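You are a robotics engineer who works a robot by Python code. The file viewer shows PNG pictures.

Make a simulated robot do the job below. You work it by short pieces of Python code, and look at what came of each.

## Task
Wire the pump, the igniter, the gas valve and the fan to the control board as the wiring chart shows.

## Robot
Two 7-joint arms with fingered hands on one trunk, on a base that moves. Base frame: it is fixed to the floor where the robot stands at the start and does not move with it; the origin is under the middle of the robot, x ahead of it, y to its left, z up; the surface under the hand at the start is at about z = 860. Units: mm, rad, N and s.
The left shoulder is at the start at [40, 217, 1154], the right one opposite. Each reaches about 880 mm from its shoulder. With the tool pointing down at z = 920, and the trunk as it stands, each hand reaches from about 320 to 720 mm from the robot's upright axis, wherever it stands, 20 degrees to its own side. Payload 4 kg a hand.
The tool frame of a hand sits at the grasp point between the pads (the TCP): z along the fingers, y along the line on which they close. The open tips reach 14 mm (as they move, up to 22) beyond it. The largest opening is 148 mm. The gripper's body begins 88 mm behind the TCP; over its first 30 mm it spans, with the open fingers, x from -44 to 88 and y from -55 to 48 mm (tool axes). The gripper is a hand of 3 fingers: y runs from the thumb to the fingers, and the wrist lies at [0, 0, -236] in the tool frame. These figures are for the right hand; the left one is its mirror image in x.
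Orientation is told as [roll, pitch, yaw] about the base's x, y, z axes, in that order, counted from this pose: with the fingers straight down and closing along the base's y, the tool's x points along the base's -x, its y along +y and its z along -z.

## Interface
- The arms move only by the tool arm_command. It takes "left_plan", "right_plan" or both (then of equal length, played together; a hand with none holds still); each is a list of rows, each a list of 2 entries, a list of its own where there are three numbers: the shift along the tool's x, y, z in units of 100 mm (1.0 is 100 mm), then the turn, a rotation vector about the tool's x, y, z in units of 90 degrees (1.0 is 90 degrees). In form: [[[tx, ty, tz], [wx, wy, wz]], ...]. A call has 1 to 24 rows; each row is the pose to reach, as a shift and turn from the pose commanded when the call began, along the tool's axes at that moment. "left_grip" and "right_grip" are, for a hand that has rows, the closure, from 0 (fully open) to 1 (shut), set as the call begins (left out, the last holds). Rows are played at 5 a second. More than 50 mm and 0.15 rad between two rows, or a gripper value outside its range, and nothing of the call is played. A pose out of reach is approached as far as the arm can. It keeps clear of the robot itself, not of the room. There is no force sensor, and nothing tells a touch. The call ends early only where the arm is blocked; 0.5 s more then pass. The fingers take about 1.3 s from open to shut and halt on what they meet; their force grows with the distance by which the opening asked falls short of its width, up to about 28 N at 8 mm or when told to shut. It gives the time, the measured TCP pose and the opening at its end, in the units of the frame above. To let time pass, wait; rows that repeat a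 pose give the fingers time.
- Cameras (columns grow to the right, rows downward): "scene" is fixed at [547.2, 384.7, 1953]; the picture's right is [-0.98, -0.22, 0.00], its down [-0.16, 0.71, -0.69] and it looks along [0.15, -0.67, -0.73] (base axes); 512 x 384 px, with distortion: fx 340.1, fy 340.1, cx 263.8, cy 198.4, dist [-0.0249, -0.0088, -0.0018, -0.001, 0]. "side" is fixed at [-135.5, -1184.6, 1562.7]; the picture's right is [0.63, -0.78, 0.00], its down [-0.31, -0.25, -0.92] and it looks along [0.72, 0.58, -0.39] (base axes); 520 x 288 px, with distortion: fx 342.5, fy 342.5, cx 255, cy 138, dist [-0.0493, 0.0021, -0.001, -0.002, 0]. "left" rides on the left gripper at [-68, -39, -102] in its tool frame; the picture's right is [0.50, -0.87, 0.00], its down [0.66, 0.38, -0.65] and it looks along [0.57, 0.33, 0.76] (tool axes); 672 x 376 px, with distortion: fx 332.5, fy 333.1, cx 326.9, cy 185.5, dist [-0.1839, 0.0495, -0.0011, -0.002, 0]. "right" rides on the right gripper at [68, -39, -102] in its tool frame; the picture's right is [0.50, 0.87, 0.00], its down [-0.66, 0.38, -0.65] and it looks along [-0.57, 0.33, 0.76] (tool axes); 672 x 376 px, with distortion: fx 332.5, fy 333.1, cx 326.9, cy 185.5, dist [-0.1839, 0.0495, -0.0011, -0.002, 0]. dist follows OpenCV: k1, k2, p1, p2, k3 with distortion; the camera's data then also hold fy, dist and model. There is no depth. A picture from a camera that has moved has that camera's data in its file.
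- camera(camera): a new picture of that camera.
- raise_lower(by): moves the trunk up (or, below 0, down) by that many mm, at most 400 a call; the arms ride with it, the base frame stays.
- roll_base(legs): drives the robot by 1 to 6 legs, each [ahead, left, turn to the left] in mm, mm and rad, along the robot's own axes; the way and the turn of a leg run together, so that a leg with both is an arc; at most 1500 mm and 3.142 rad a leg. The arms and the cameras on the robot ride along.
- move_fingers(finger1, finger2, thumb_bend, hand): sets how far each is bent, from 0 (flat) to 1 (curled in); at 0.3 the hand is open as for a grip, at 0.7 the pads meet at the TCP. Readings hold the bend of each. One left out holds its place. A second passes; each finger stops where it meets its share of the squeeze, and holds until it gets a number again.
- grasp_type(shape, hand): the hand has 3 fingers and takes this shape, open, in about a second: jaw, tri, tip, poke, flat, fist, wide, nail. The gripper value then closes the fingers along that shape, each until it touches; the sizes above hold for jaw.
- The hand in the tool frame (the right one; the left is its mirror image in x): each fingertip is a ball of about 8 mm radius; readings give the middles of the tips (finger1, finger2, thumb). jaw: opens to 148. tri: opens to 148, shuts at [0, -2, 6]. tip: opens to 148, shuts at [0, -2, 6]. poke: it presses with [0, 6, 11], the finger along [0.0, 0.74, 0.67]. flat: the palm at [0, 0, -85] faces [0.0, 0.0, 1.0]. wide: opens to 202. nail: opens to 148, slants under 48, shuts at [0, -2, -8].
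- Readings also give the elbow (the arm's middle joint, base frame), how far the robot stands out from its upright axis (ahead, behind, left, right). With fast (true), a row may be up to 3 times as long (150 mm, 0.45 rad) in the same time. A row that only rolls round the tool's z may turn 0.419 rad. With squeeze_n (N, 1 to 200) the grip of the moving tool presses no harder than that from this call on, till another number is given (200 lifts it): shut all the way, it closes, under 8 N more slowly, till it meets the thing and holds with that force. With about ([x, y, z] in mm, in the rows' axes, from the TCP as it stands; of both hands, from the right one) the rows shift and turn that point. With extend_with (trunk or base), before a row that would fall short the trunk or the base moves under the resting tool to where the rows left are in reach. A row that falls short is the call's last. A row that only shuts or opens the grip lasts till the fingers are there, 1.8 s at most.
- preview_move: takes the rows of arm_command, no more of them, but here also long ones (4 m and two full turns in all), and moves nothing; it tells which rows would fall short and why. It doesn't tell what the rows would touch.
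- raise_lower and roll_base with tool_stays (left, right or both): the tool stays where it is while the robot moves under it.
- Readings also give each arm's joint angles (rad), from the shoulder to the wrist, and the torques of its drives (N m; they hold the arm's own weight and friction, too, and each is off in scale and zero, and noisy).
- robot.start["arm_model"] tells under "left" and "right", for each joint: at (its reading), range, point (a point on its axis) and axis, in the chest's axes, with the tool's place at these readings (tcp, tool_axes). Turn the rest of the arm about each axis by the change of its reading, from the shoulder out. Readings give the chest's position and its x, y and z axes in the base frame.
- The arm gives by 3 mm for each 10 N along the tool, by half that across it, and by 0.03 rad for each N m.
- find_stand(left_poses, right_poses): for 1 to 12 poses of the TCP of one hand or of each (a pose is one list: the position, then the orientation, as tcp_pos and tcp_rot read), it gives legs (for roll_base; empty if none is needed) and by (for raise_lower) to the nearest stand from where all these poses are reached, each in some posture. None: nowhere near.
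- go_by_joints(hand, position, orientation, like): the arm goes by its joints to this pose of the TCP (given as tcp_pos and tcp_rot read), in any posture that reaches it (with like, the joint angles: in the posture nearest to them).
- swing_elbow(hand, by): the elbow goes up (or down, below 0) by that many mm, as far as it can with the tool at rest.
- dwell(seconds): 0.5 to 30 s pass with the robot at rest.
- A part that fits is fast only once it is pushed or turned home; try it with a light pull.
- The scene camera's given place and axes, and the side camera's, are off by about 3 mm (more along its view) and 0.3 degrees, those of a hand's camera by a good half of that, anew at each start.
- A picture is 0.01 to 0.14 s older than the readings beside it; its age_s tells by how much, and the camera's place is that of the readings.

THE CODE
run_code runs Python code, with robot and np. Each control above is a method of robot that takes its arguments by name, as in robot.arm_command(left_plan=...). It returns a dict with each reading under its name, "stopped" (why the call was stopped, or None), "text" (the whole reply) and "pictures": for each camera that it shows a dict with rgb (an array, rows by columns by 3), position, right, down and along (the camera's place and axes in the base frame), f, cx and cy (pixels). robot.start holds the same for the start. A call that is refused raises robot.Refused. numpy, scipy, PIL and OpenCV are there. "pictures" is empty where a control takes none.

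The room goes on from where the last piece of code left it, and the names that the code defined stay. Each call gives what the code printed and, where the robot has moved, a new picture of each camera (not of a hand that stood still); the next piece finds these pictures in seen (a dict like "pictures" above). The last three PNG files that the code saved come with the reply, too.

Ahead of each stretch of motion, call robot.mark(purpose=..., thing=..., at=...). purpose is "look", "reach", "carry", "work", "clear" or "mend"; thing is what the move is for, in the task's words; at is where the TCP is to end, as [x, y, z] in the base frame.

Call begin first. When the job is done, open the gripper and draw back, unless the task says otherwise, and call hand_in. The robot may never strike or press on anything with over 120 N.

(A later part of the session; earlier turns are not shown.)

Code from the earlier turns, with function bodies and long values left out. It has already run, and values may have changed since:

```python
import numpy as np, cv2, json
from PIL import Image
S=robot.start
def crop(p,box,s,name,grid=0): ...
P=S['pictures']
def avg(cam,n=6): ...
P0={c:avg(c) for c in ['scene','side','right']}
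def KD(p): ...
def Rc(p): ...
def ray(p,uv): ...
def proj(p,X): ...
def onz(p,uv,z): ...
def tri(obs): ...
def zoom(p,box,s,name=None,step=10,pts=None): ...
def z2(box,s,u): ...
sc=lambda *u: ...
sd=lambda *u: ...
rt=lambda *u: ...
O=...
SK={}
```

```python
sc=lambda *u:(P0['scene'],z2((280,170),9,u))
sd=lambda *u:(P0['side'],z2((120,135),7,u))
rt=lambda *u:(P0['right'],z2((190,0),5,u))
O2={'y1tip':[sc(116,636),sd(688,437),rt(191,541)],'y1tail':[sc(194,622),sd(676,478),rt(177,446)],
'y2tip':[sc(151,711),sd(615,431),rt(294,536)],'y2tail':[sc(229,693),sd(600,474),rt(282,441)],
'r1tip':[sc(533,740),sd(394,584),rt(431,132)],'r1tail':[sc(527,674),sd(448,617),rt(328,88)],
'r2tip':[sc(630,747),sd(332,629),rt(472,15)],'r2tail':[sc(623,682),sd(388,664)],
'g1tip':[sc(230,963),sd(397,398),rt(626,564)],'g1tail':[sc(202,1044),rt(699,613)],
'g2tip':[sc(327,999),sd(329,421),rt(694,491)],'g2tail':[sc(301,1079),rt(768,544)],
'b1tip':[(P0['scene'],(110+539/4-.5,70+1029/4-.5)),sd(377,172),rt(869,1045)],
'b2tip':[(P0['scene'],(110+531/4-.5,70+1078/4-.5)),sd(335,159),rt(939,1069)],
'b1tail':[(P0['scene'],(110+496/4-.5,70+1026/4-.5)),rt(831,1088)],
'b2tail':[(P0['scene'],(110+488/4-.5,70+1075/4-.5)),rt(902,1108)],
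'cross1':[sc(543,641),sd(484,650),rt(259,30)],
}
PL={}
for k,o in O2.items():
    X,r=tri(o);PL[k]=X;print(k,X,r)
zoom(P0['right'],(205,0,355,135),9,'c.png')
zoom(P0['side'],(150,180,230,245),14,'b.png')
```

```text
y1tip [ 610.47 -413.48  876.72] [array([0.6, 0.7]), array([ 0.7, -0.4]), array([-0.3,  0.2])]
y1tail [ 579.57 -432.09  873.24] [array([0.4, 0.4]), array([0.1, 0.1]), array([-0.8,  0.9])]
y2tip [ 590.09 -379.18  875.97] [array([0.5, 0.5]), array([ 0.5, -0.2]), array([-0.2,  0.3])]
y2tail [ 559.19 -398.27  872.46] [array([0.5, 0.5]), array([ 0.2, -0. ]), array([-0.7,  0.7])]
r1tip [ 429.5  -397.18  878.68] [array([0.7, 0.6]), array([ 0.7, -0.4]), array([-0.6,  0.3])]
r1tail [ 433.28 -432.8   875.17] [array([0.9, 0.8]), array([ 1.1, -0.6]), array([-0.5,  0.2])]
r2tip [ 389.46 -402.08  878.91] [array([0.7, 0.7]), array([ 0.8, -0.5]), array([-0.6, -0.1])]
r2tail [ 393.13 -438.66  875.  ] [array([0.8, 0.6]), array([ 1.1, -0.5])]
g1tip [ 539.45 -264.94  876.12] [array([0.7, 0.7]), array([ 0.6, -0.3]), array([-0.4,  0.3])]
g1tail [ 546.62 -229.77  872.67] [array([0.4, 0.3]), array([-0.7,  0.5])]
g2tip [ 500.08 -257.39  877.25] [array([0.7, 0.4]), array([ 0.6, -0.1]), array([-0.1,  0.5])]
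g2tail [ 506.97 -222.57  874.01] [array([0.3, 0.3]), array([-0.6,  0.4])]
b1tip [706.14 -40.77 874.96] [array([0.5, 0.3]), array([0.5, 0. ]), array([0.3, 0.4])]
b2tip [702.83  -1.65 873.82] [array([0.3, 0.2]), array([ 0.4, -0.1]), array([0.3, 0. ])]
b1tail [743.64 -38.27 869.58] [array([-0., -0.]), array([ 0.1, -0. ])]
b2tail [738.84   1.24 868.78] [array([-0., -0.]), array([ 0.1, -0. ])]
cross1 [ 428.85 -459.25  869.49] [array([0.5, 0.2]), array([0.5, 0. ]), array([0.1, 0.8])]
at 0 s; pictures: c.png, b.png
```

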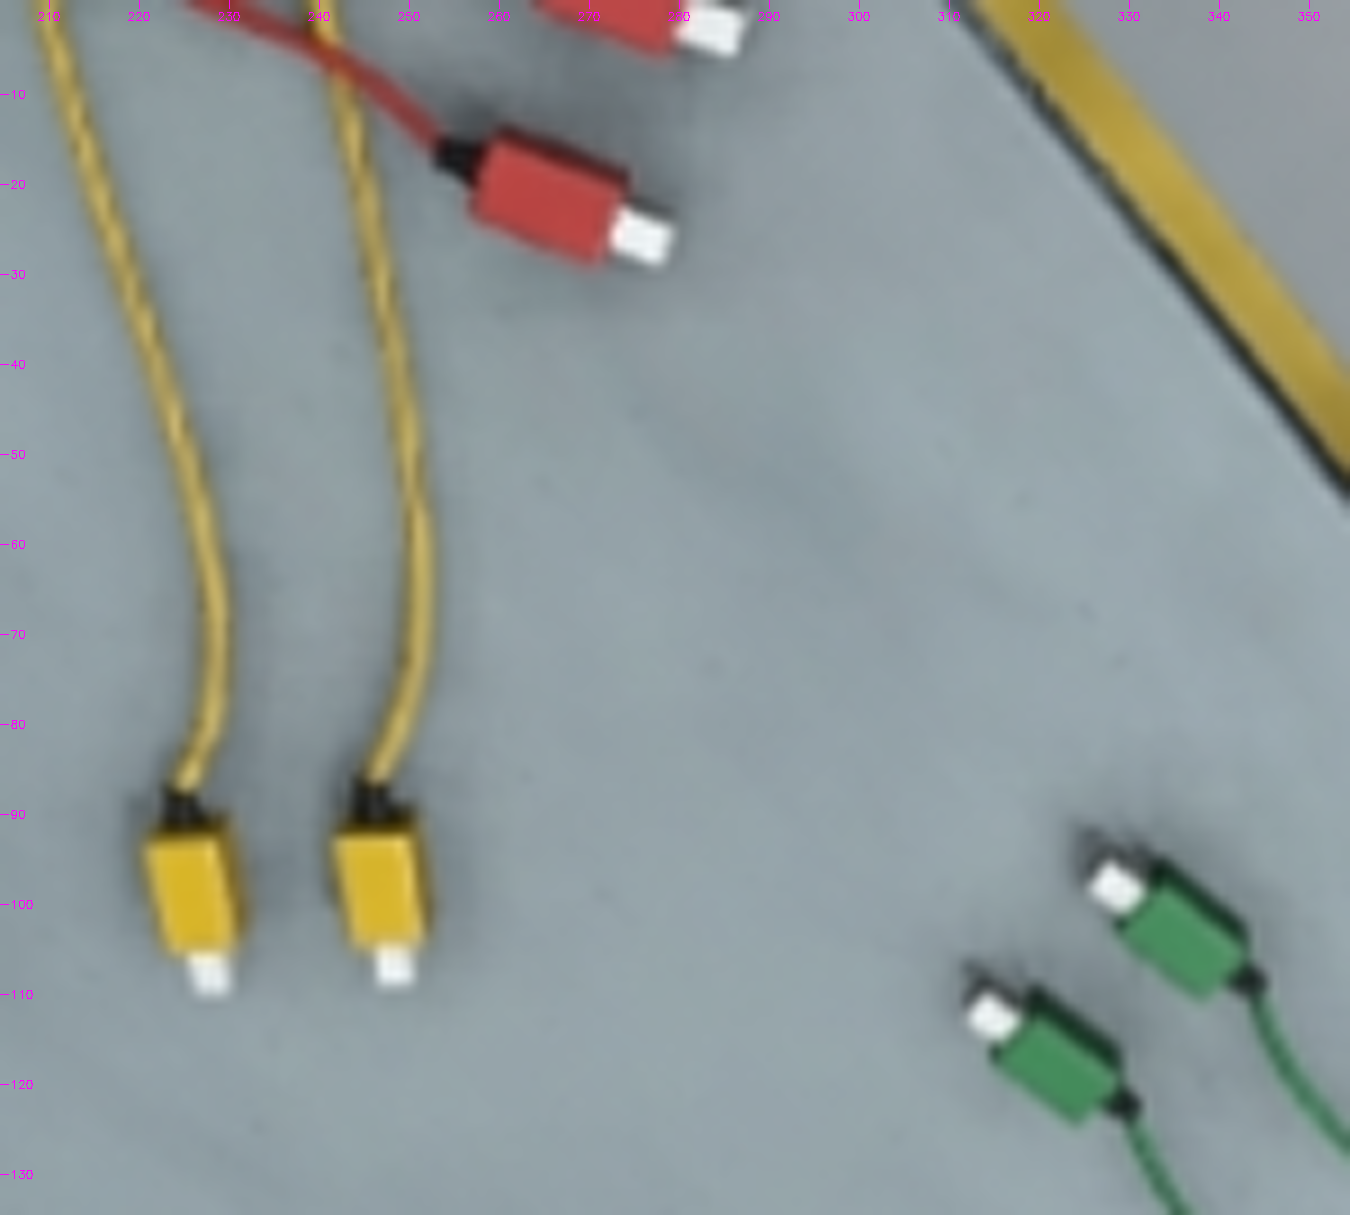

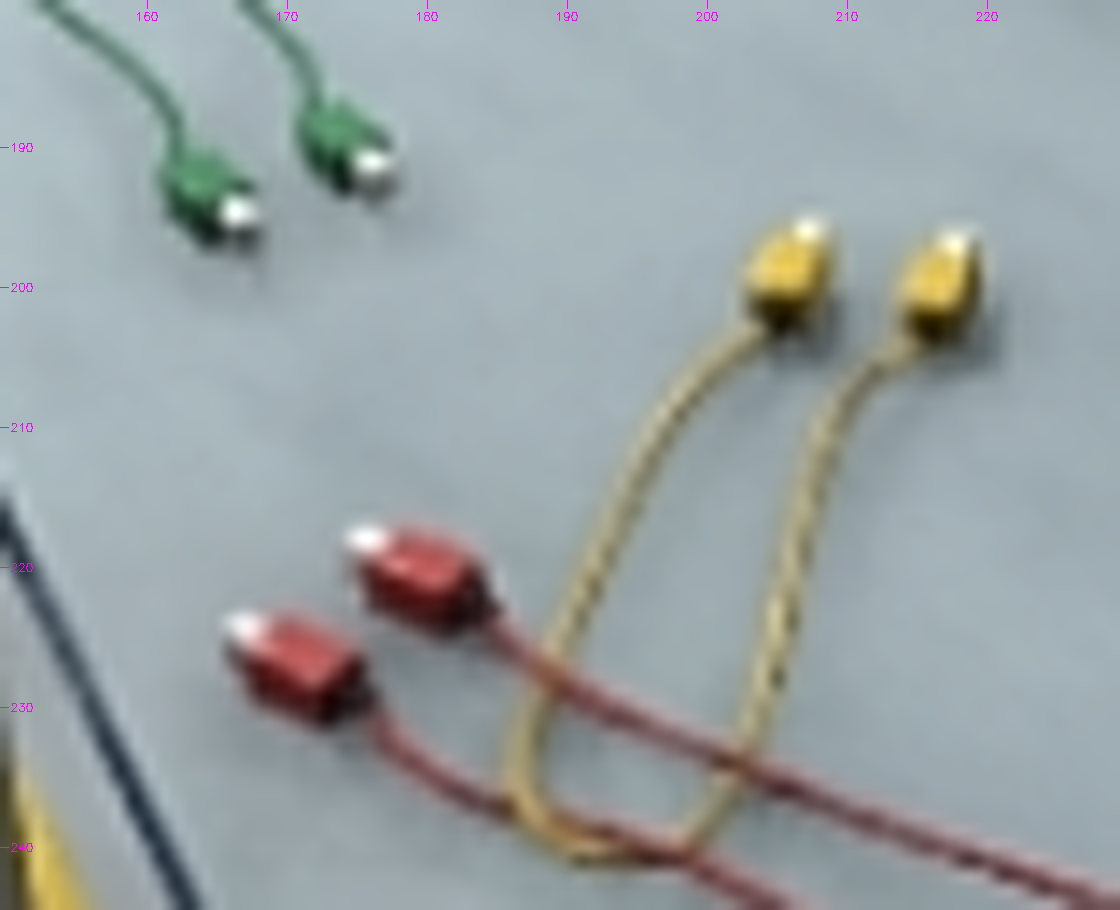

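```python
pts=np.array([SK[k] for k in SK]); c=pts.mean(0); d=np.linalg.svd((pts-c)[:,:2])[2][0]
if d[1]<0:d=-d
V=np.array([d[0],d[1],0]);U=np.array([d[1],-d[0],0]);Z=np.array([0,0,1.])
PSI=np.arctan2(U[1],U[0]);print('panel yaw',np.degrees(PSI))
def uvz(X): return np.array([X@U,X@V,X[2]])
def W(u,v,z): return u*U+v*V+z*Z
for k in SK: print(k,uvz(SK[k]))
for k in PL: print(k,uvz(PL[k]))
a4=lambda *u:(P0['scene'],z2((110,70),4,u))
b4=lambda *u:(P0['side'],z2((110,30),4,u))
c3=lambda *u:(P0['right'],z2((0,0),3,u))
s8=lambda *u:(P0['scene'],z2((160,140),8,u))
d8=lambda *u:(P0['side'],z2((215,125),8,u))
r5=lambda *u:(P0['right'],z2((20,80),5,u))
F={'pumphub':[s8(68,1030),b4(470,361),c3(842,893)],
'boardTL':[s8(468,566),d8(314,52),r5(860,911)],
'boardTR':[s8(829,204),d8(646,262)],
'boardTLback':[s8(314,487),d8(462,12),r5(752,986)],
'table FL':[b4(46,497),c3(1405,641)],
'table BR':[b4(1280,953),a4(775,272)],
'screw1':[s8(465,817),r5(980,651)],
'screw2':[s8(858,389),d8(696,632)],
'screw0':[a4(189,946),r5(1418,954)],
'screw3':[s8(1155,77),b4(1048,929)],
'fanmotor':[a4(745,262),b4(977,697)],
'panelTL':[(P0['scene'],(81,199)),b4(497,43)],
'panelTR':[(P0['scene'],(296,47)),b4(1294,240)],
}
for k,o in F.items():
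    X,r=tri(o);print(k,uvz(X),r)
for px in [(287,383),(343,284),(380,220),(404,178),(112,310),(190,377)]:
    print('edge',uvz(onz(P0['scene'],px,864)))
# top-down view
def topdown(p,z,ur=(440,1100),vr=(-800,450),s=1.0):
    us=np.arange(ur[1],ur[0],-1/s);vs=np.arange(vr[1],vr[0],-1/s)
    vv,uu=np.meshgrid(vs,us);X=uu[...,None]*U+vv[...,None]*V+z*Z
    Y=(X.reshape(-1,3)-p['position'])@Rc(p).T
    x=Y[:,0]/Y[:,2];y=Y[:,1]/Y[:,2];r2=x*x+y*y;k1,k2,p1,p2,k3=p['dist']
    g=1+k1*r2+k2*r2*r2
    mx=p['f']*(x*g+2*p1*x*y+p2*(r2+2*x*x))+p['cx'];my=p['fy']*(y*g+p1*(r2+2*y*y)+2*p2*x*y)+p['cy']
    mx[(Y[:,2]<=0)|(r2>2.5)]=-10
    im=cv2.remap(p['rgb'],mx.reshape(uu.shape).astype('f4'),my.reshape(uu.shape).astype('f4'),cv2.INTER_CUBIC)
    st=100 if s<2.5 else (20 if s<7 else 10)
    for u in range(int(np.ceil(ur[0]/st))*st,int(ur[1]),st):
        cv2.line(im,(0,int((ur[1]-u)*s)),(8,int((ur[1]-u)*s)),(255,0,255),1);cv2.putText(im,str(u),(10,int((ur[1]-u)*s)+4),0,.4,(255,0,255),1)
    for v in range(int(np.ceil(vr[0]/st))*st,int(vr[1]),st):
        cv2.line(im,(int((vr[1]-v)*s),0),(int((vr[1]-v)*s),8),(255,0,255),1);cv2.putText(im,str(v),(int((vr[1]-v)*s)-14,20),0,.4,(255,0,255),1)
    return im
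Image.fromarray(np.vstack([topdown(P0['scene'],867),topdown(P0['side'],867)])).save('a.png')
```

```text
panel yaw -21.2778467008027
pump [935.86 240.94 917.07]
ign [934.72  81.35 919.14]
A [935.79 -53.03 917.14]
B [934.92 -96.8  919.23]
C [ 934.7  -141.42  919.11]
D [ 934.75 -185.58  919.64]
E [ 934.85 -229.33  919.79]
F [ 935.18 -273.71  920.83]
gas [ 935.25 -416.84  919.47]
fan [ 935.69 -586.48  920.48]
y1tip [ 718.91 -163.76  876.72]
y1tail [ 696.87 -192.32  873.24]
y2tip [ 687.47 -139.19  875.97]
y2tail [ 665.6  -168.2   872.46]
r1tip [ 544.35 -214.24  878.68]
r1tail [ 560.81 -246.06  875.17]
r2tip [ 508.82 -233.34  878.91]
r2tail [ 525.52 -266.1   875.  ]
g1tip [598.82 -51.11 876.12]
g1tail [592.74 -15.75 872.67]
g2tip [559.4  -58.37 877.25]
g2tail [553.18 -23.42 874.01]
b1tip [672.8  218.26 874.96]
b2tip [655.52 253.51 873.82]
b1tail [706.83 234.2  869.58]
b2tail [688.02 269.28 868.78]
cross1 [ 566.28 -272.31  869.49]
pumphub [ 954.19  240.91 1002.37] [array([0.6, 0.4]), array([0.5, 0.3]), array([0.3, 1.3])]
boardTL [ 953.54  -18.52 1039.83] [array([0.6, 0.9]), array([ 0.7, -0.7]), array([-0. , -0.1])]
boardTR [ 953.75 -307.48 1043.92] [array([0.6, 1. ]), array([ 1., -1.])]
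boardTLback [1043.35  -15.97 1041.91] [array([0.3, 0.5]), array([ 0.3, -0.2]), array([-0.2,  0.2])]
table FL [477.25 404.2  870.45] [array([ 0.1, -0. ]), array([ 0.2, -0.1])]
table BR [1035.86 -787.34  880.29] [array([-5.6,  4.9]), array([-1.7, -3.3])]
screw1 [963.93   0.11 867.92] [array([0.1, 0.3]), array([-0.5,  0.3])]
screw2 [ 961.64 -347.75  875.33] [array([0.6, 0.8]), array([ 1. , -0.8])]
screw0 [963.74 325.64 867.08] [array([0.2, 0.4]), array([-0.5,  0.3])]
screw3 [ 957.59 -681.11  877.3 ] [array([0.7, 1.1]), array([ 1.8, -1.5])]
fanmotor [ 960.34 -587.02 1017.01] [array([0.9, 1.6]), array([ 2.1, -2. ])]
panelTL [1048.56  339.82 1357.21] [array([0.5, 0.9]), array([ 0.3, -0.4])]
panelTR [1051.91 -694.09 1361.94] [array([0.2, 1.3]), array([ 1.2, -1.8])]
edge [473.59 281.73 864.  ]
edge [ 477.06 -107.76  864.  ]
edge [ 475.6  -467.43  864.  ]
edge [ 474.59 -777.39  864.  ]
edge [1082.09  420.77  864.  ]
edge [720.4  428.88 864.  ]
at 0 s; pictures: a.png
```

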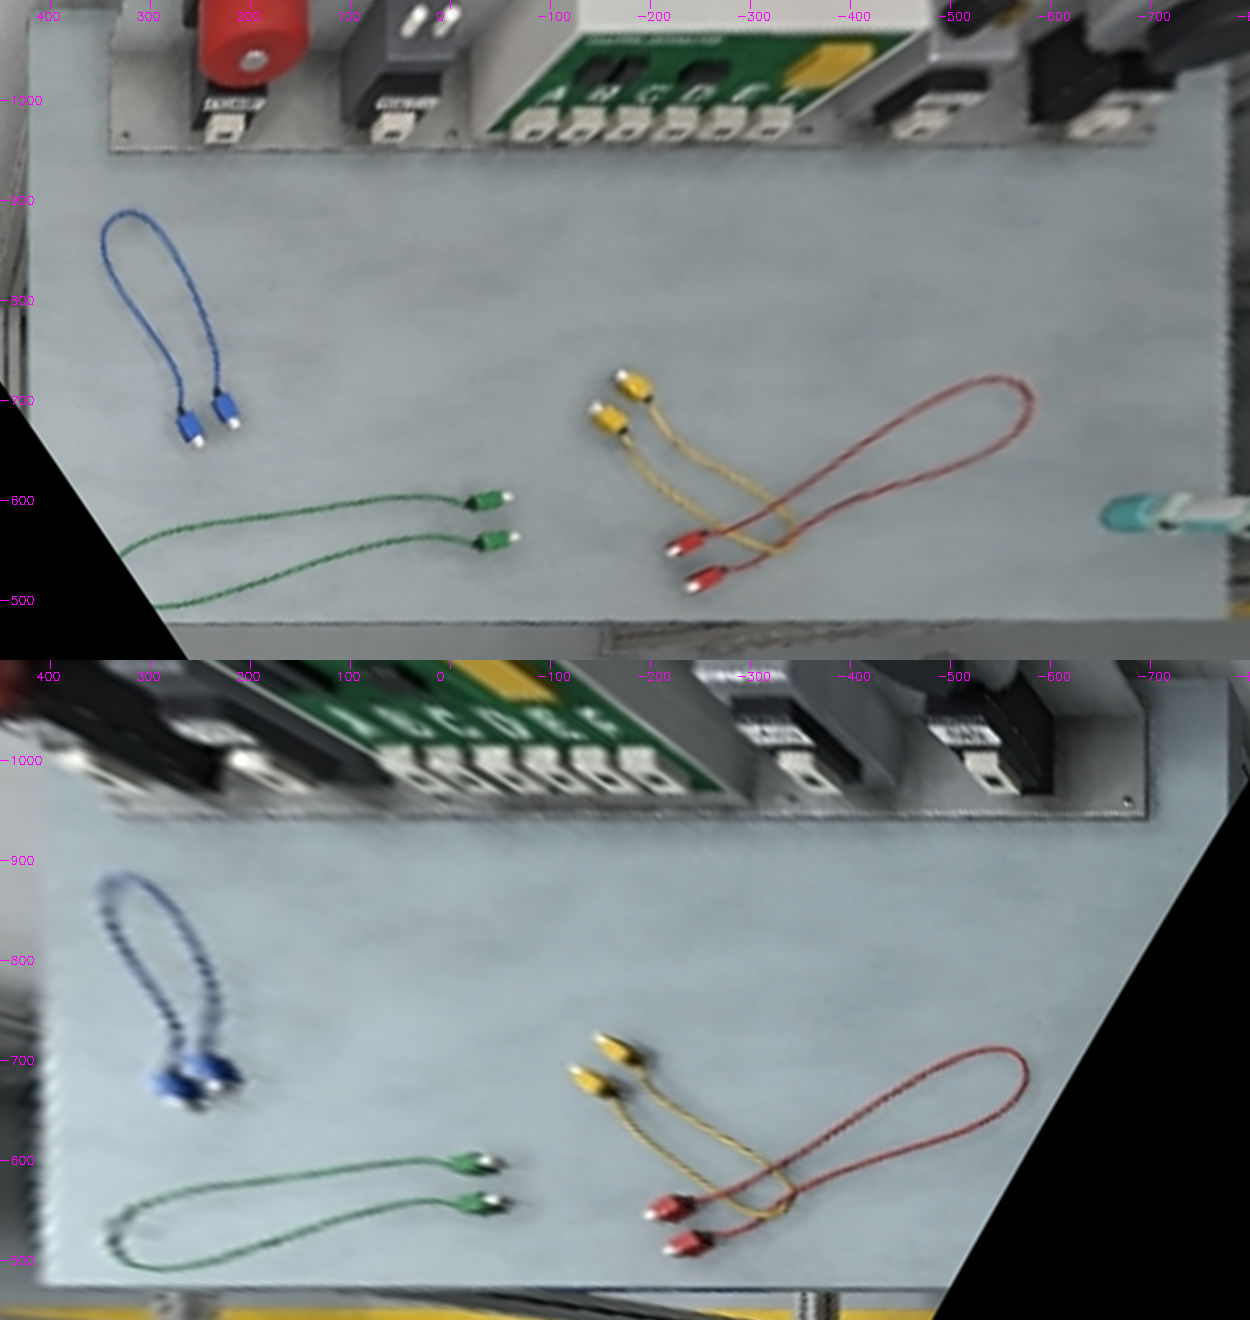

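```python
from scipy.optimize import least_squares
from scipy.spatial.transform import Rotation as Rot
def adj(p,x):
    q=dict(p);R=Rot.from_rotvec(x[3:6]).as_matrix()@Rc(p).T
    q['position']=np.array(p['position'])+x[:3];q['right'],q['down'],q['along']=R.T;return q
ALL={**O,**O2,**{k:v for k,v in F.items() if k not in('table BR','table FL','fanmotor')}}
names=list(ALL);cams=['scene','side','right']
cid=lambda p:[i for i,c in enumerate(cams) if P0[c] is p][0]
X0=np.array([tri(ALL[k])[0] for k in names])
groups=[list(O),[k for k in O2 if 'tip' in k],[k for k in O2 if 'tail' in k],['screw0','screw1','screw2','screw3'],['boardTL','boardTR','boardTLback'],['panelTL','panelTR']]
def res(x):
    cs=[adj(P0[c],x[6*i:6*i+6]) for i,c in enumerate(cams)];X=x[18:].reshape(-1,3);r=[]
    for i in range(3):
        s=(1,1,.55)[i];r+=list(x[6*i:6*i+3]/(2.5*s))+list(x[6*i+3:6*i+6]/(0.004*s))
    for j,k in enumerate(names):
        for p,uv in ALL[k]: r+=list((proj(cs[cid(p)],X[j])[0]-uv)/0.3)
    for g in groups:
        z=np.array([X[names.index(k),2] for k in g]);r+=list((z-z.mean())/0.3)
    return np.array(r)
sol=least_squares(res,np.r_[np.zeros(18),X0.ravel()],x_scale=np.r_[np.tile([1,1,1,.002,.002,.002],3),np.ones(X0.size)])
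CAL={c:sol.x[6*i:6*i+6] for i,c in enumerate(cams)}
for c in cams: print(c,CAL[c][:3],np.degrees(CAL[c][3:]))
print(np.sqrt(np.mean(sol.fun**2)))
XB={k:sol.x[18:].reshape(-1,3)[j] for j,k in enumerate(names)}
pts=np.array([XB[k] for k in O]); d=np.linalg.svd((pts-pts.mean(0))[:,:2])[2][0]
if d[1]<0:d=-d
V=np.array([d[0],d[1],0]);U=np.array([d[1],-d[0],0]);PSI=np.arctan2(U[1],U[0]);print(np.degrees(PSI))
for k in names: print(k,uvz(XB[k]))
# arm model
AM=S['arm_model']
def fk(h,q,full=False):
    m=AM[h];R=np.eye(3);t=np.zeros(3);pts=[];axs=[]
    for i in range(7):
        a=np.array(m['axis'][i]);a=a/np.linalg.norm(a);p=np.array(m['point'][i])
        pts.append(R@p+t);axs.append(R@a)
        Ri=Rot.from_rotvec(a*(q[i]-m['at'][i])).as_matrix()
        t=R@(p-Ri@p)+t;R=R@Ri
    T=np.array(m['tool_axes']).T
    if full: return R@np.array(m['tcp'])+t,R@T,np.array(pts),np.array(axs)
    return R@np.array(m['tcp'])+t,R@T
print(fk('right',S['right_joint angles']))
```

```text
scene [ 1.27 -1.32 -1.23] [ 0.28 -0.05 -0.26]
side [-0.46 -1.58 -1.15] [-0.03 -0.2   0.09]
right [-0.25  0.88  0.72] [ 0.18 -0.1   0.1 ]
0.6528257574560612
-21.34469028652223
pump [934.88 244.9  918.22]
ign [935.29  86.01 918.4 ]
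A [934.87 -49.16 918.15]
B [934.68 -92.59 918.27]
C [ 934.22 -137.18  918.24]
D [ 934.77 -181.21  918.28]
E [ 935.19 -224.67  918.28]
F [ 934.96 -270.08  918.29]
gas [ 935.4  -412.52  918.18]
fan [ 934.68 -583.62  918.18]
y1tip [ 719.6  -159.06  874.49]
y1tail [ 696.83 -187.93  870.88]
y2tip [ 687.77 -134.7   874.43]
y2tail [ 665.29 -163.75  870.82]
r1tip [ 544.69 -209.76  874.53]
r1tail [ 561.32 -241.72  870.96]
r2tip [ 509.14 -228.75  874.52]
r2tail [ 525.28 -261.2   870.91]
g1tip [598.73 -46.13 874.43]
g1tail [591.64 -10.42 870.91]
g2tip [559.52 -53.55 874.48]
g2tail [552.38 -17.89 870.96]
b1tip [672.71 223.28 874.49]
b2tip [655.17 258.43 874.44]
b1tail [705.5  239.28 870.92]
b2tail [686.44 274.18 870.88]
cross1 [ 566.69 -269.15  866.4 ]
pumphub [ 953.22  244.47 1002.79]
boardTL [ 952.06  -14.64 1041.98]
boardTR [ 952.84 -304.34 1042.11]
boardTLback [1042.5   -11.73 1042.24]
screw1 [959.61   4.74 871.85]
screw2 [ 961.72 -344.    872.01]
screw0 [959.62 329.43 871.87]
screw3 [ 957.81 -677.51  872.03]
panelTL [1045.81  340.95 1359.45]
panelTR [1049.4  -693.07 1359.52]
(array([ 325.66, -352.02,  183.37]), array([[-1.  ,  0.  ,  0.01],
       [ 0.  ,  1.  , -0.  ],
       [-0.01, -0.  , -1.  ]]))
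at 0 s; pictures: none, as the robot has not moved
```

```python
PA={c:adj(P0[c],CAL[c]) for c in cams}
def ring(r,z,c=(0,0)): 
    a=np.linspace(0,2*np.pi,120);return np.c_[c[0]+r*np.cos(a),c[1]+r*np.sin(a),np.full(120,z)]
def vis(p,X):
    Y=(X-p['position'])@Rc(p).T;m=(Y[:,2]>10)&((Y[:,0]**2+Y[:,1]**2)<2*Y[:,2]**2);return proj(p,X[m])
R_=np.vstack([ring(276,0),ring(276,860)])
zoom(PA['scene'],(300,150,512,384),4,'a.png',20,vis(PA['scene'],R_))
zoom(PA['side'],(0,0,220,288),4,'b.png',20,vis(PA['side'],R_))
zoom(P['left'],(0,0,672,376),2,'c.png',40,vis(P['left'],R_))
for h in ['right']:
    _,_,pp,aa=fk(h,S[h+'_joint angles'],True);print(np.linalg.norm(pp[3]-pp[1]),np.linalg.norm(pp[5]-pp[3]))
```

```text
366.4534118603894 279.3866479853268
at 0 s; pictures: a.png, b.png, c.png
```

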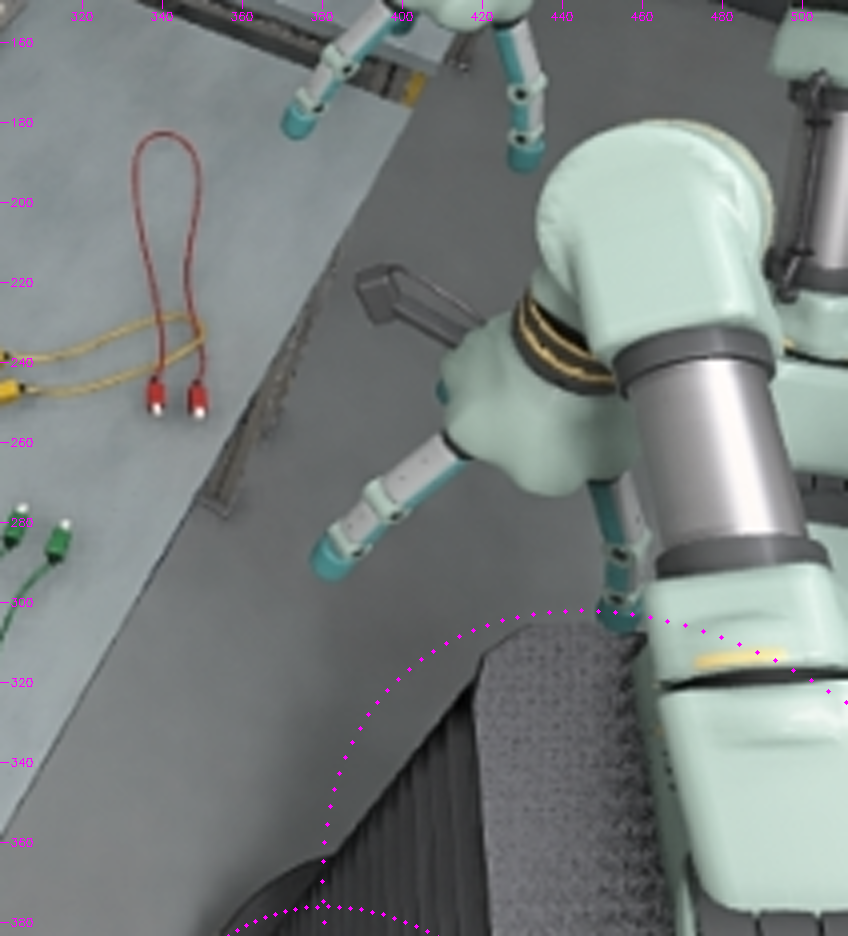

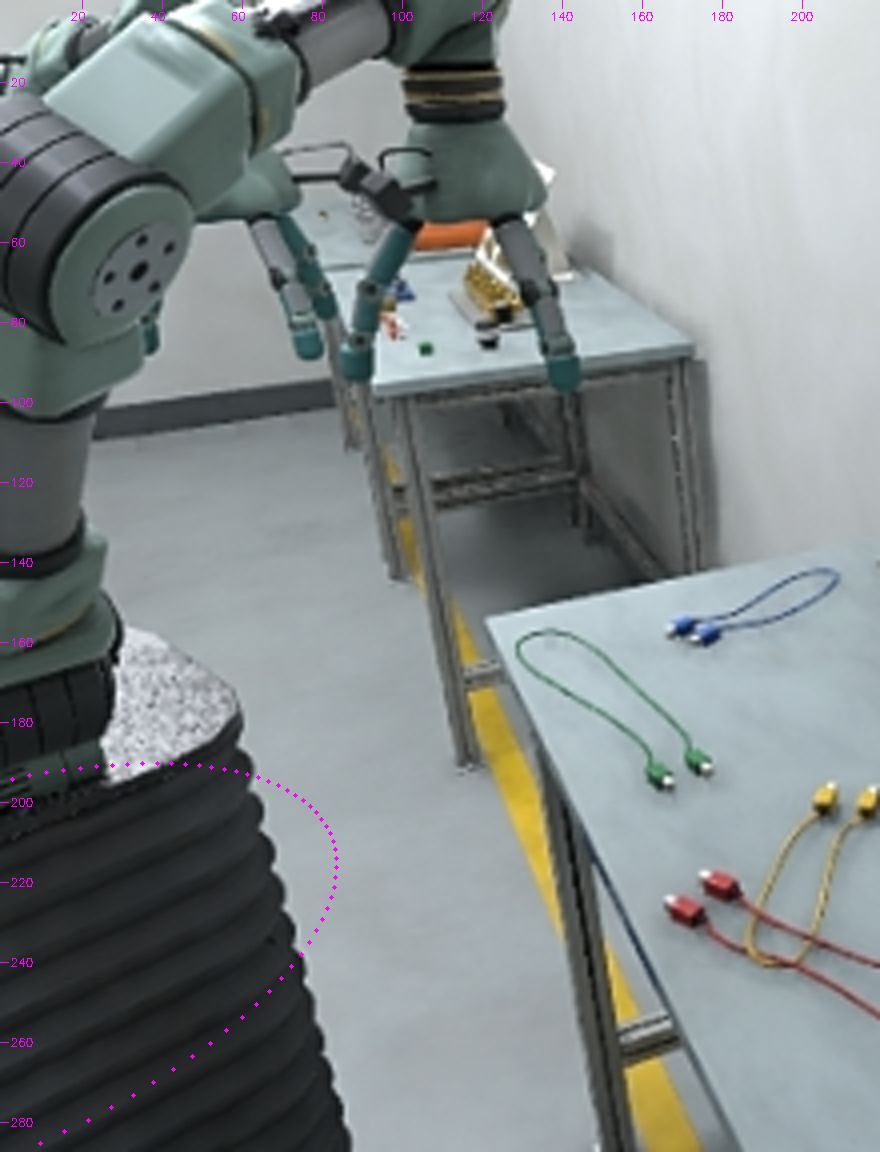

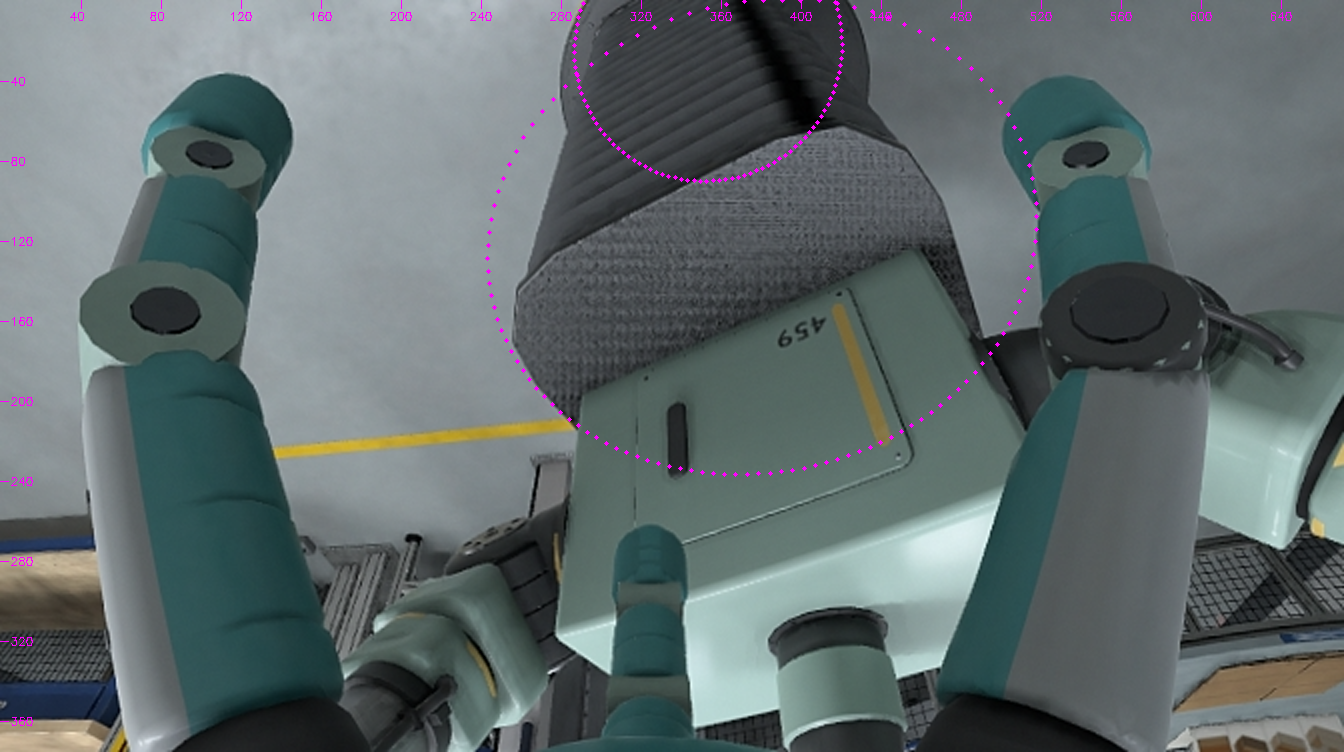

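```python
def Rz(a): return Rot.from_rotvec([0,0,a]).as_matrix()
ET={'right':np.array([-np.sqrt(3)/2,.5,0]),'left':np.array([np.sqrt(3)/2,.5,0])}
def toolR(h,yaw_deg,tilt_deg=30):
    ps=PSI+np.radians(yaw_deg);th=np.radians(tilt_deg)
    f=np.array([np.cos(ps),np.sin(ps),0]);zw=np.sin(th)*f-np.cos(th)*Z;ew=np.cos(th)*f+np.sin(th)*Z
    A=np.array([ET[h],np.cross(Z,ET[h]),Z]).T;B=np.array([ew,np.cross(zw,ew),zw]).T
    return B@A.T
MT={h:-9.25*ET[h]+6*Z for h in ET}
def pose(h,uvz_,yaw,tilt=30):
    R=toolR(h,yaw,tilt);return W(*uvz_)-R@MT[h],R
def ik(h,p,R,q,base,iters=60,null=0.05):
    Rb=Rz(base[2]);c=np.array([base[0],base[1],base[3]])+Rb@np.array([3,-3,0])
    pt=Rb.T@(p-c);Rt=Rb.T@R;rg=np.array(AM[h]['range']);q=np.array(q,float);mid=rg.mean(1);hw=(rg[:,1]-rg[:,0])/2
    for it in range(iters):
        x,Rr,pp,aa=fk(h,q,True)
        e=np.r_[(pt-x)/300,Rot.from_matrix(Rt@Rr.T).as_rotvec()]
        J=np.vstack([np.cross(aa,x-pp).T/300,aa.T])
        Ji=J.T@np.linalg.inv(J@J.T+1e-3*np.eye(6))
        n=-((q-mid)/hw)**7*null*(it<3)
        dq=Ji@e+(np.eye(7)-Ji@J)@n
        dq*=min(1,.2/max(abs(dq).max(),1e-9))
        q=np.clip(q+dq,rg[:,0],rg[:,1])
        if np.linalg.norm(e)<1e-3 and it>=3:break
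    return q,np.linalg.norm(e)*300,c+Rb@pp[3]
def sim(h,q,base,way):
    prev=None
    for nm,*w in way:
        w=np.array(w,float);worst=0
        if prev is None: prev=w
        n=max(1,int(max(np.linalg.norm(w[:3]-prev[:3])/40,abs(w[3]-prev[3])/8)))
        for t in np.linspace(0,1,n+1)[1:]:
            x=prev+(w-prev)*t;p,R=pose(h,x[:3],x[3],x[4]);q,e,el=ik(h,p,R,q,base);worst=max(worst,e)
        print(f'{nm:8s}',q,'err %.1f'%worst,'elbow',uvz(el).round());prev=w
    return q
def stand(u,v,hd,z=1154): X=W(u,v,0);return (X[0],X[1],PSI+np.radians(hd),z)
way=[('start',570,-30,1330,51,0),('r1hov',570,-260,950,117,30),('r1',554,-228,873,117,30),('up',600,-228,1000,100,30),('C',917,-137,920,0,30),('back',800,-160,1000,10,30),('r2',518,-247,873,117,30),('hi',760,-150,1250,40,30),('hi2',800,200,1200,10,30),('pump',917,245,920,0,30),('back',800,200,1000,0,30),
('y1',707,-175,873,52,30),('A',917,-49,920,0,30),('y2',675,-151,873,52,30),('ign',917,86,920,0,30),('back',780,120,1020,40,30),('b1',691,232,873,206,30),('bb',680,0,960,90,30),('F',917,-270,920,0,30),('b2',680,110,873,90,30)]
for st in [stand(160,200,21),stand(160,200,35)]:
    print(st);q=sim('right',S['right_joint angles'],st,way)
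```

```text
(np.float64(221.82078418663883), np.float64(128.0450690297154), np.float64(-0.0060159803994555006), 1154)
start    [ 0.02  2.51  0.43  1.5  -1.52  2.44  0.96] err 0.0 elbow [ 368. -172. 1459.]
r1hov    [ 0.98  1.87 -1.2   1.54 -1.57  1.97 -0.58] err 0.0 elbow [ 346. -344. 1210.]
r1       [ 1.05  1.85 -1.46  1.68 -1.44  1.62 -0.41] err 0.0 elbow [ 348. -346. 1194.]
up       [ 1.06  1.88 -1.08  1.6  -1.53  1.95 -0.15] err 0.0 elbow [ 340. -346. 1209.]
C        [ 1.26  1.18 -1.17  1.31 -2.36  1.4   2.2 ] err 0.0 elbow [ 543. -236. 1117.]
back     [ 1.33  1.52 -1.13  1.77 -2.22  1.54  2.09] err 0.0 elbow [ 449. -312. 1158.]
r2       [ 1.09  1.94 -1.55  1.72 -1.43  1.61 -0.47] err 0.0 elbow [ 316. -350. 1204.]
hi       [ 2.01  1.21 -1.01  1.27 -2.81  2.8   0.65] err 0.1 elbow [ 515. -254. 1236.]
hi2      [ 1.87  0.58 -1.18  1.49 -2.77  2.42  2.17] err 0.1 elbow [ 622.  -44. 1261.]
pump     [ 1.41  0.41 -1.3   1.12 -2.76  1.7   2.62] err 0.0 elbow [ 638.   22. 1109.]
back     [ 1.59  0.67 -1.41  1.78 -2.73  2.05  2.81] err 0.0 elbow [ 632.  -70. 1167.]
y1       [ 1.11  1.73 -1.43  1.76 -1.47  0.95  1.15] err 0.0 elbow [ 383. -339. 1173.]
A        [ 1.35  1.06 -1.3   1.4  -2.45  1.46  2.41] err 0.0 elbow [ 571. -202. 1120.]
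y2       [ 1.04  1.79 -1.4   1.93 -1.53  0.86  1.32] err 0.0 elbow [ 365. -343. 1186.]
ign      [ 1.37  0.8  -1.3   1.39 -2.64  1.63  2.56] err 0.0 elbow [ 615. -118. 1110.]
back     [ 1.53  1.04 -1.26  1.91 -2.26  1.66  2.12] err 0.0 elbow [ 578. -195. 1158.]
b1       [ 1.6   0.31 -1.92  1.05 -1.81  2.14 -1.19] err 0.0 elbow [ 638.   59. 1158.]
bb       [ 1.46  1.45 -1.39  1.92 -1.63  1.49  0.88] err 0.0 elbow [ 472. -298. 1154.]
F        [ 1.42  1.26 -1.43  0.96 -1.98  1.21  1.83] err 0.0 elbow [ 525. -256. 1140.]
b2       [ 1.31  1.2  -1.48  1.97 -1.78  1.18  1.26] err 0.0 elbow [ 538. -241. 1118.]
(np.float64(221.82078418663883), np.float64(128.0450690297154), np.float64(0.2383301148797506), 1154)
start    [ 0.35  2.48  0.14  1.6  -1.68  2.61  0.88] err 0.2 elbow [ 385. -178. 1439.]
r1hov    [ 1.32  2.19 -1.53  1.54 -1.67  2.07 -0.71] err 0.0 elbow [ 348. -318. 1203.]
r1       [ 1.51  2.21 -1.79  1.69 -1.67  1.84 -0.52] err 0.0 elbow [ 336. -322. 1160.]
up       [ 1.37  2.21 -1.37  1.62 -1.62  2.06 -0.28] err 0.0 elbow [ 341. -318. 1200.]
C        [ 1.68  1.59 -1.75  1.47 -2.18  1.23  2.33] err 0.0 elbow [ 546. -242. 1153.]
back     [ 1.75  1.91 -1.49  1.86 -2.23  1.6   2.01] err 0.0 elbow [ 446. -298. 1142.]
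r2       [ 1.42  2.29 -1.8   1.71 -1.61  1.78 -0.59] err 0.0 elbow [ 308. -321. 1181.]
hi       [ 0.61  2.06 -0.17  1.35 -1.7   2.    1.09] err 0.0 elbow [ 444. -263. 1310.]
hi2      [-0.4   2.42  0.61  1.71 -1.68  1.47  2.75] err 0.0 elbow [ 557.  -66. 1410.]
pump     [-1.15  2.37  0.99  1.46 -2.23  1.29  3.  ] err 98.4 elbow [ 667.    2. 1255.]
back     [-1.15  2.13  1.3   2.   -2.5   1.85  3.  ] err 83.5 elbow [ 652.  -81. 1238.]
y1       [-1.03  0.93  1.23  1.81 -2.    1.59  0.95] err 17.5 elbow [ 364. -302. 1046.]
A        [-0.65  1.79  0.37  1.59 -2.11  1.07  2.73] err 0.2 elbow [ 583. -202. 1210.]
y2       [-0.93  0.83  1.23  1.98 -2.14  1.73  0.98] err 0.1 elbow [ 341. -292. 1013.]
ign      [ 0.93  1.1  -0.72  1.63 -2.86  1.87  2.43] err 0.3 elbow [ 631. -122. 1065.]
back     [ 1.01  1.36 -0.64  2.08 -2.34  1.84  2.07] err 0.0 elbow [ 596. -191. 1126.]
b1       [ 1.47  0.74 -1.63  1.39 -2.05  2.25 -1.02] err 0.0 elbow [ 682.   28. 1126.]
bb       [ 1.17  1.87 -1.23  2.04 -1.46  1.32  0.83] err 0.0 elbow [ 464. -289. 1197.]
F        [ 1.08  1.66 -1.26  1.11 -1.78  1.07  1.88] err 0.0 elbow [ 527. -256. 1167.]
b2       [ 1.06  1.58 -1.31  2.13 -1.72  1.03  1.31] err 0.0 elbow [ 548. -241. 1151.]
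at 0 s; pictures: none, as the robot has not moved
```

```python
def show(r,h='right'):
    print('stopped:',r['stopped'],'t',r['time_s'])
    for k in ['tcp_pos','tcp_rot','opening','shape','bend','fingertips','joint angles','joint torques']:
        if h+'_'+k in r: print(' ',k,r[h+'_'+k])
    print('  base',r.get('robot x, y, heading'),'chest',r.get('chest position'))
X=W(160,250,0)
robot.mark(purpose='reach',thing='red lead, first plug',at=list(W(554,-228,873)))
r=robot.roll_base(legs=[[float(X[0]),float(X[1]),0]])
print(r['text'])
r=robot.move_fingers(finger1=0.59,thumb_bend=0.59,finger2=0.95,hand='right')
show(r)
```

```text
time_s: 2.9
left_tcp_pos: [550.0, 125.1, 1306.8]
left_tcp_rot: [0.003, 0.0, -0.001]
left_opening: 148.1
left_shape: jaw
left_bend: [0.3, 0.3, 0.3]
left_fingertips: [[-70.9, 41.0, 5.6], [70.7, 41.2, 5.5], [-0.2, -82.5, 5.8]]
left_joint angles: [2.534, 0.065, -1.555, 1.356, -1.452, 2.274, -0.974]
left_joint torques: [11.11, 5.39, 2.93, -4.08, -0.18, -0.12, 0.02]
left_elbow: [490.5, 382.8, 1453.8]
right_tcp_pos: [574.2, -180.0, 1333.3]
right_tcp_rot: [0.002, -0.001, 0.001]
right_opening: 148.0
right_shape: jaw
right_bend: [0.3, 0.3, 0.3]
right_fingertips: [[70.4, 40.5, 5.8], [-71.0, 41.0, 6.2], [-0.3, -82.0, 5.6]]
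right_joint angles: [-0.037, 2.536, 0.442, 1.445, -1.508, 2.409, 0.953]
right_joint torques: [6.57, 10.27, 3.44, -6.01, 0.01, -0.13, 0.11]
right_elbow: [319.3, -236.0, 1461.9]
trunk travel left (down, up): [-325.0, 181.0]
robot x, y, heading: [242.8, 181.2, 0.004]
stands out: [415.0, 276.0, 278.0, 493.0]
chest position: [244.2, 173.1, 1152.9]
chest axes: [[1.0, 0.0014, -0.0021], [-0.0014, 1.0, 0.0021], [0.0021, -0.0021, 1.0]]
stopped: None t 5.1
  tcp_pos [573.4, -179.0, 1335.1]
  tcp_rot [0.001, 0.0, 0.001]
  opening 33.5
  shape fingers
  bend [0.59, 0.89, 0.59]
  fingertips [[24.0, 14.1, 6.6], [16.2, -9.3, -24.5], [-0.1, -26.9, 5.7]]
  joint angles [-0.031, 2.539, 0.442, 1.445, -1.506, 2.414, 0.949]
  joint torques [7.1, 9.97, 3.07, -6.27, -0.16, -0.03, -0.03]
  base [242.8, 181.2, 0.004] chest [244.2, 174.3, 1154.0]
at 5 s; pictures: scene, right, left, side
```

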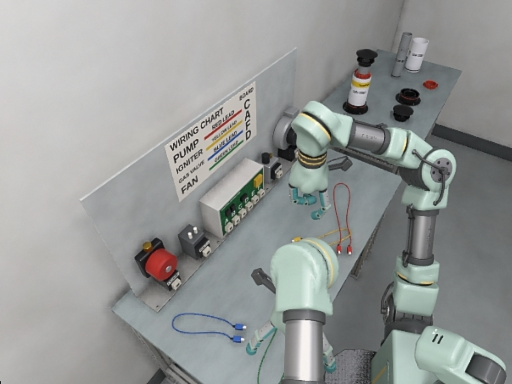

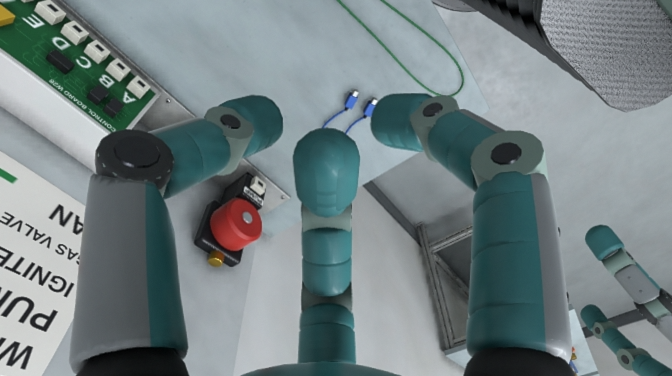

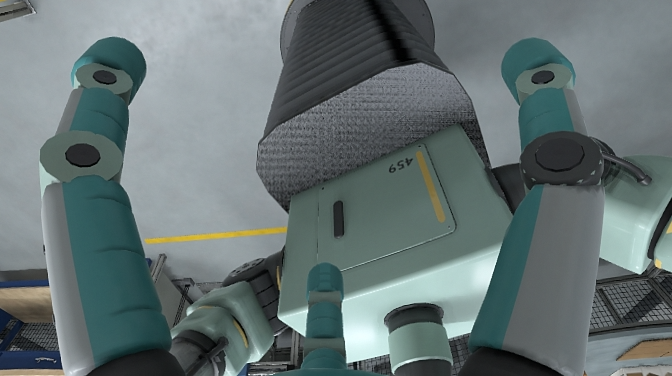

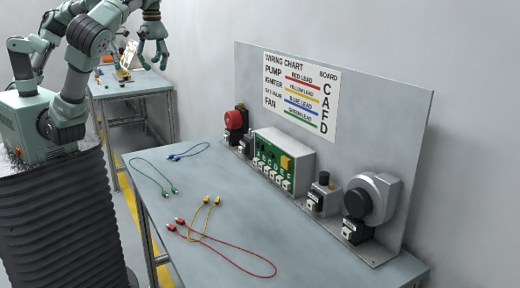

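```python
def toolcam(h,p):
    q=dict(p);m=1 if h=='right' else -1
    al=np.array([-.567*m,.3274,.7555]);rt_=np.array([.5,.866*m,0]);dn=np.cross(al,rt_)
    q.update(position=np.array([68.*m,-39,-102]),right=rt_,down=dn,along=al);return q
def rpy2R(r): return Rot.from_euler('xyz',r).as_matrix()@np.diag([-1,1,-1.])
R0=rpy2R(S['right_tcp_rot']);p=P['right']
print(R0.T@(p['position']-S['right_tcp_pos']),(R0.T@Rc(p).T).T)
pr=seen['right'];Rn=rpy2R(r['right_tcp_rot']);print(Rn.T@(pr['position']-r['right_tcp_pos']),(Rn.T@Rc(pr).T).T)
tc=toolcam('right',pr);t0=toolcam('right',P0['right'])
def onx(p,uv,x):
    o,d=ray(p,uv);return o+d*(x-o[0])/d[0]
for nm,uv in [('knuckle open',(85.5,148.5)),('dist open',(104.5,71)),('kn',(132,151)),('dist',(230,122))]:
    print(nm,onx(tc,uv,8),onx(tc,uv,10))
zoom(tc,(60,60,600,376),2.5,'a.png',20,proj(tc,r['right_fingertips']))
zoom(t0,(0,0,672,376),2,'b.png',20,proj(tc,S['right_fingertips']))
zoom(seen['side'],(90,0,200,90),10,'c.png',20)
```

```text
[  69.56  -40.17 -103.51] [[ 0.5   0.87  0.  ]
 [-0.66  0.38 -0.65]
 [-0.57  0.33  0.76]]
[  68.44  -38.33 -101.74] [[ 0.5   0.87 -0.  ]
 [-0.66  0.38 -0.65]
 [-0.57  0.33  0.76]]
knuckle open [  8.   -66.9  -45.54] [ 10.   -65.97 -47.43]
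dist open [  8.   -78.99 -14.4 ] [ 10.   -77.65 -17.32]
kn [  8.   -57.97 -40.5 ] [ 10.   -57.34 -42.55]
dist [  8.   -39.36 -11.97] [ 10.   -39.35 -14.97]
at 5 s; pictures: a.png, b.png, c.png
```

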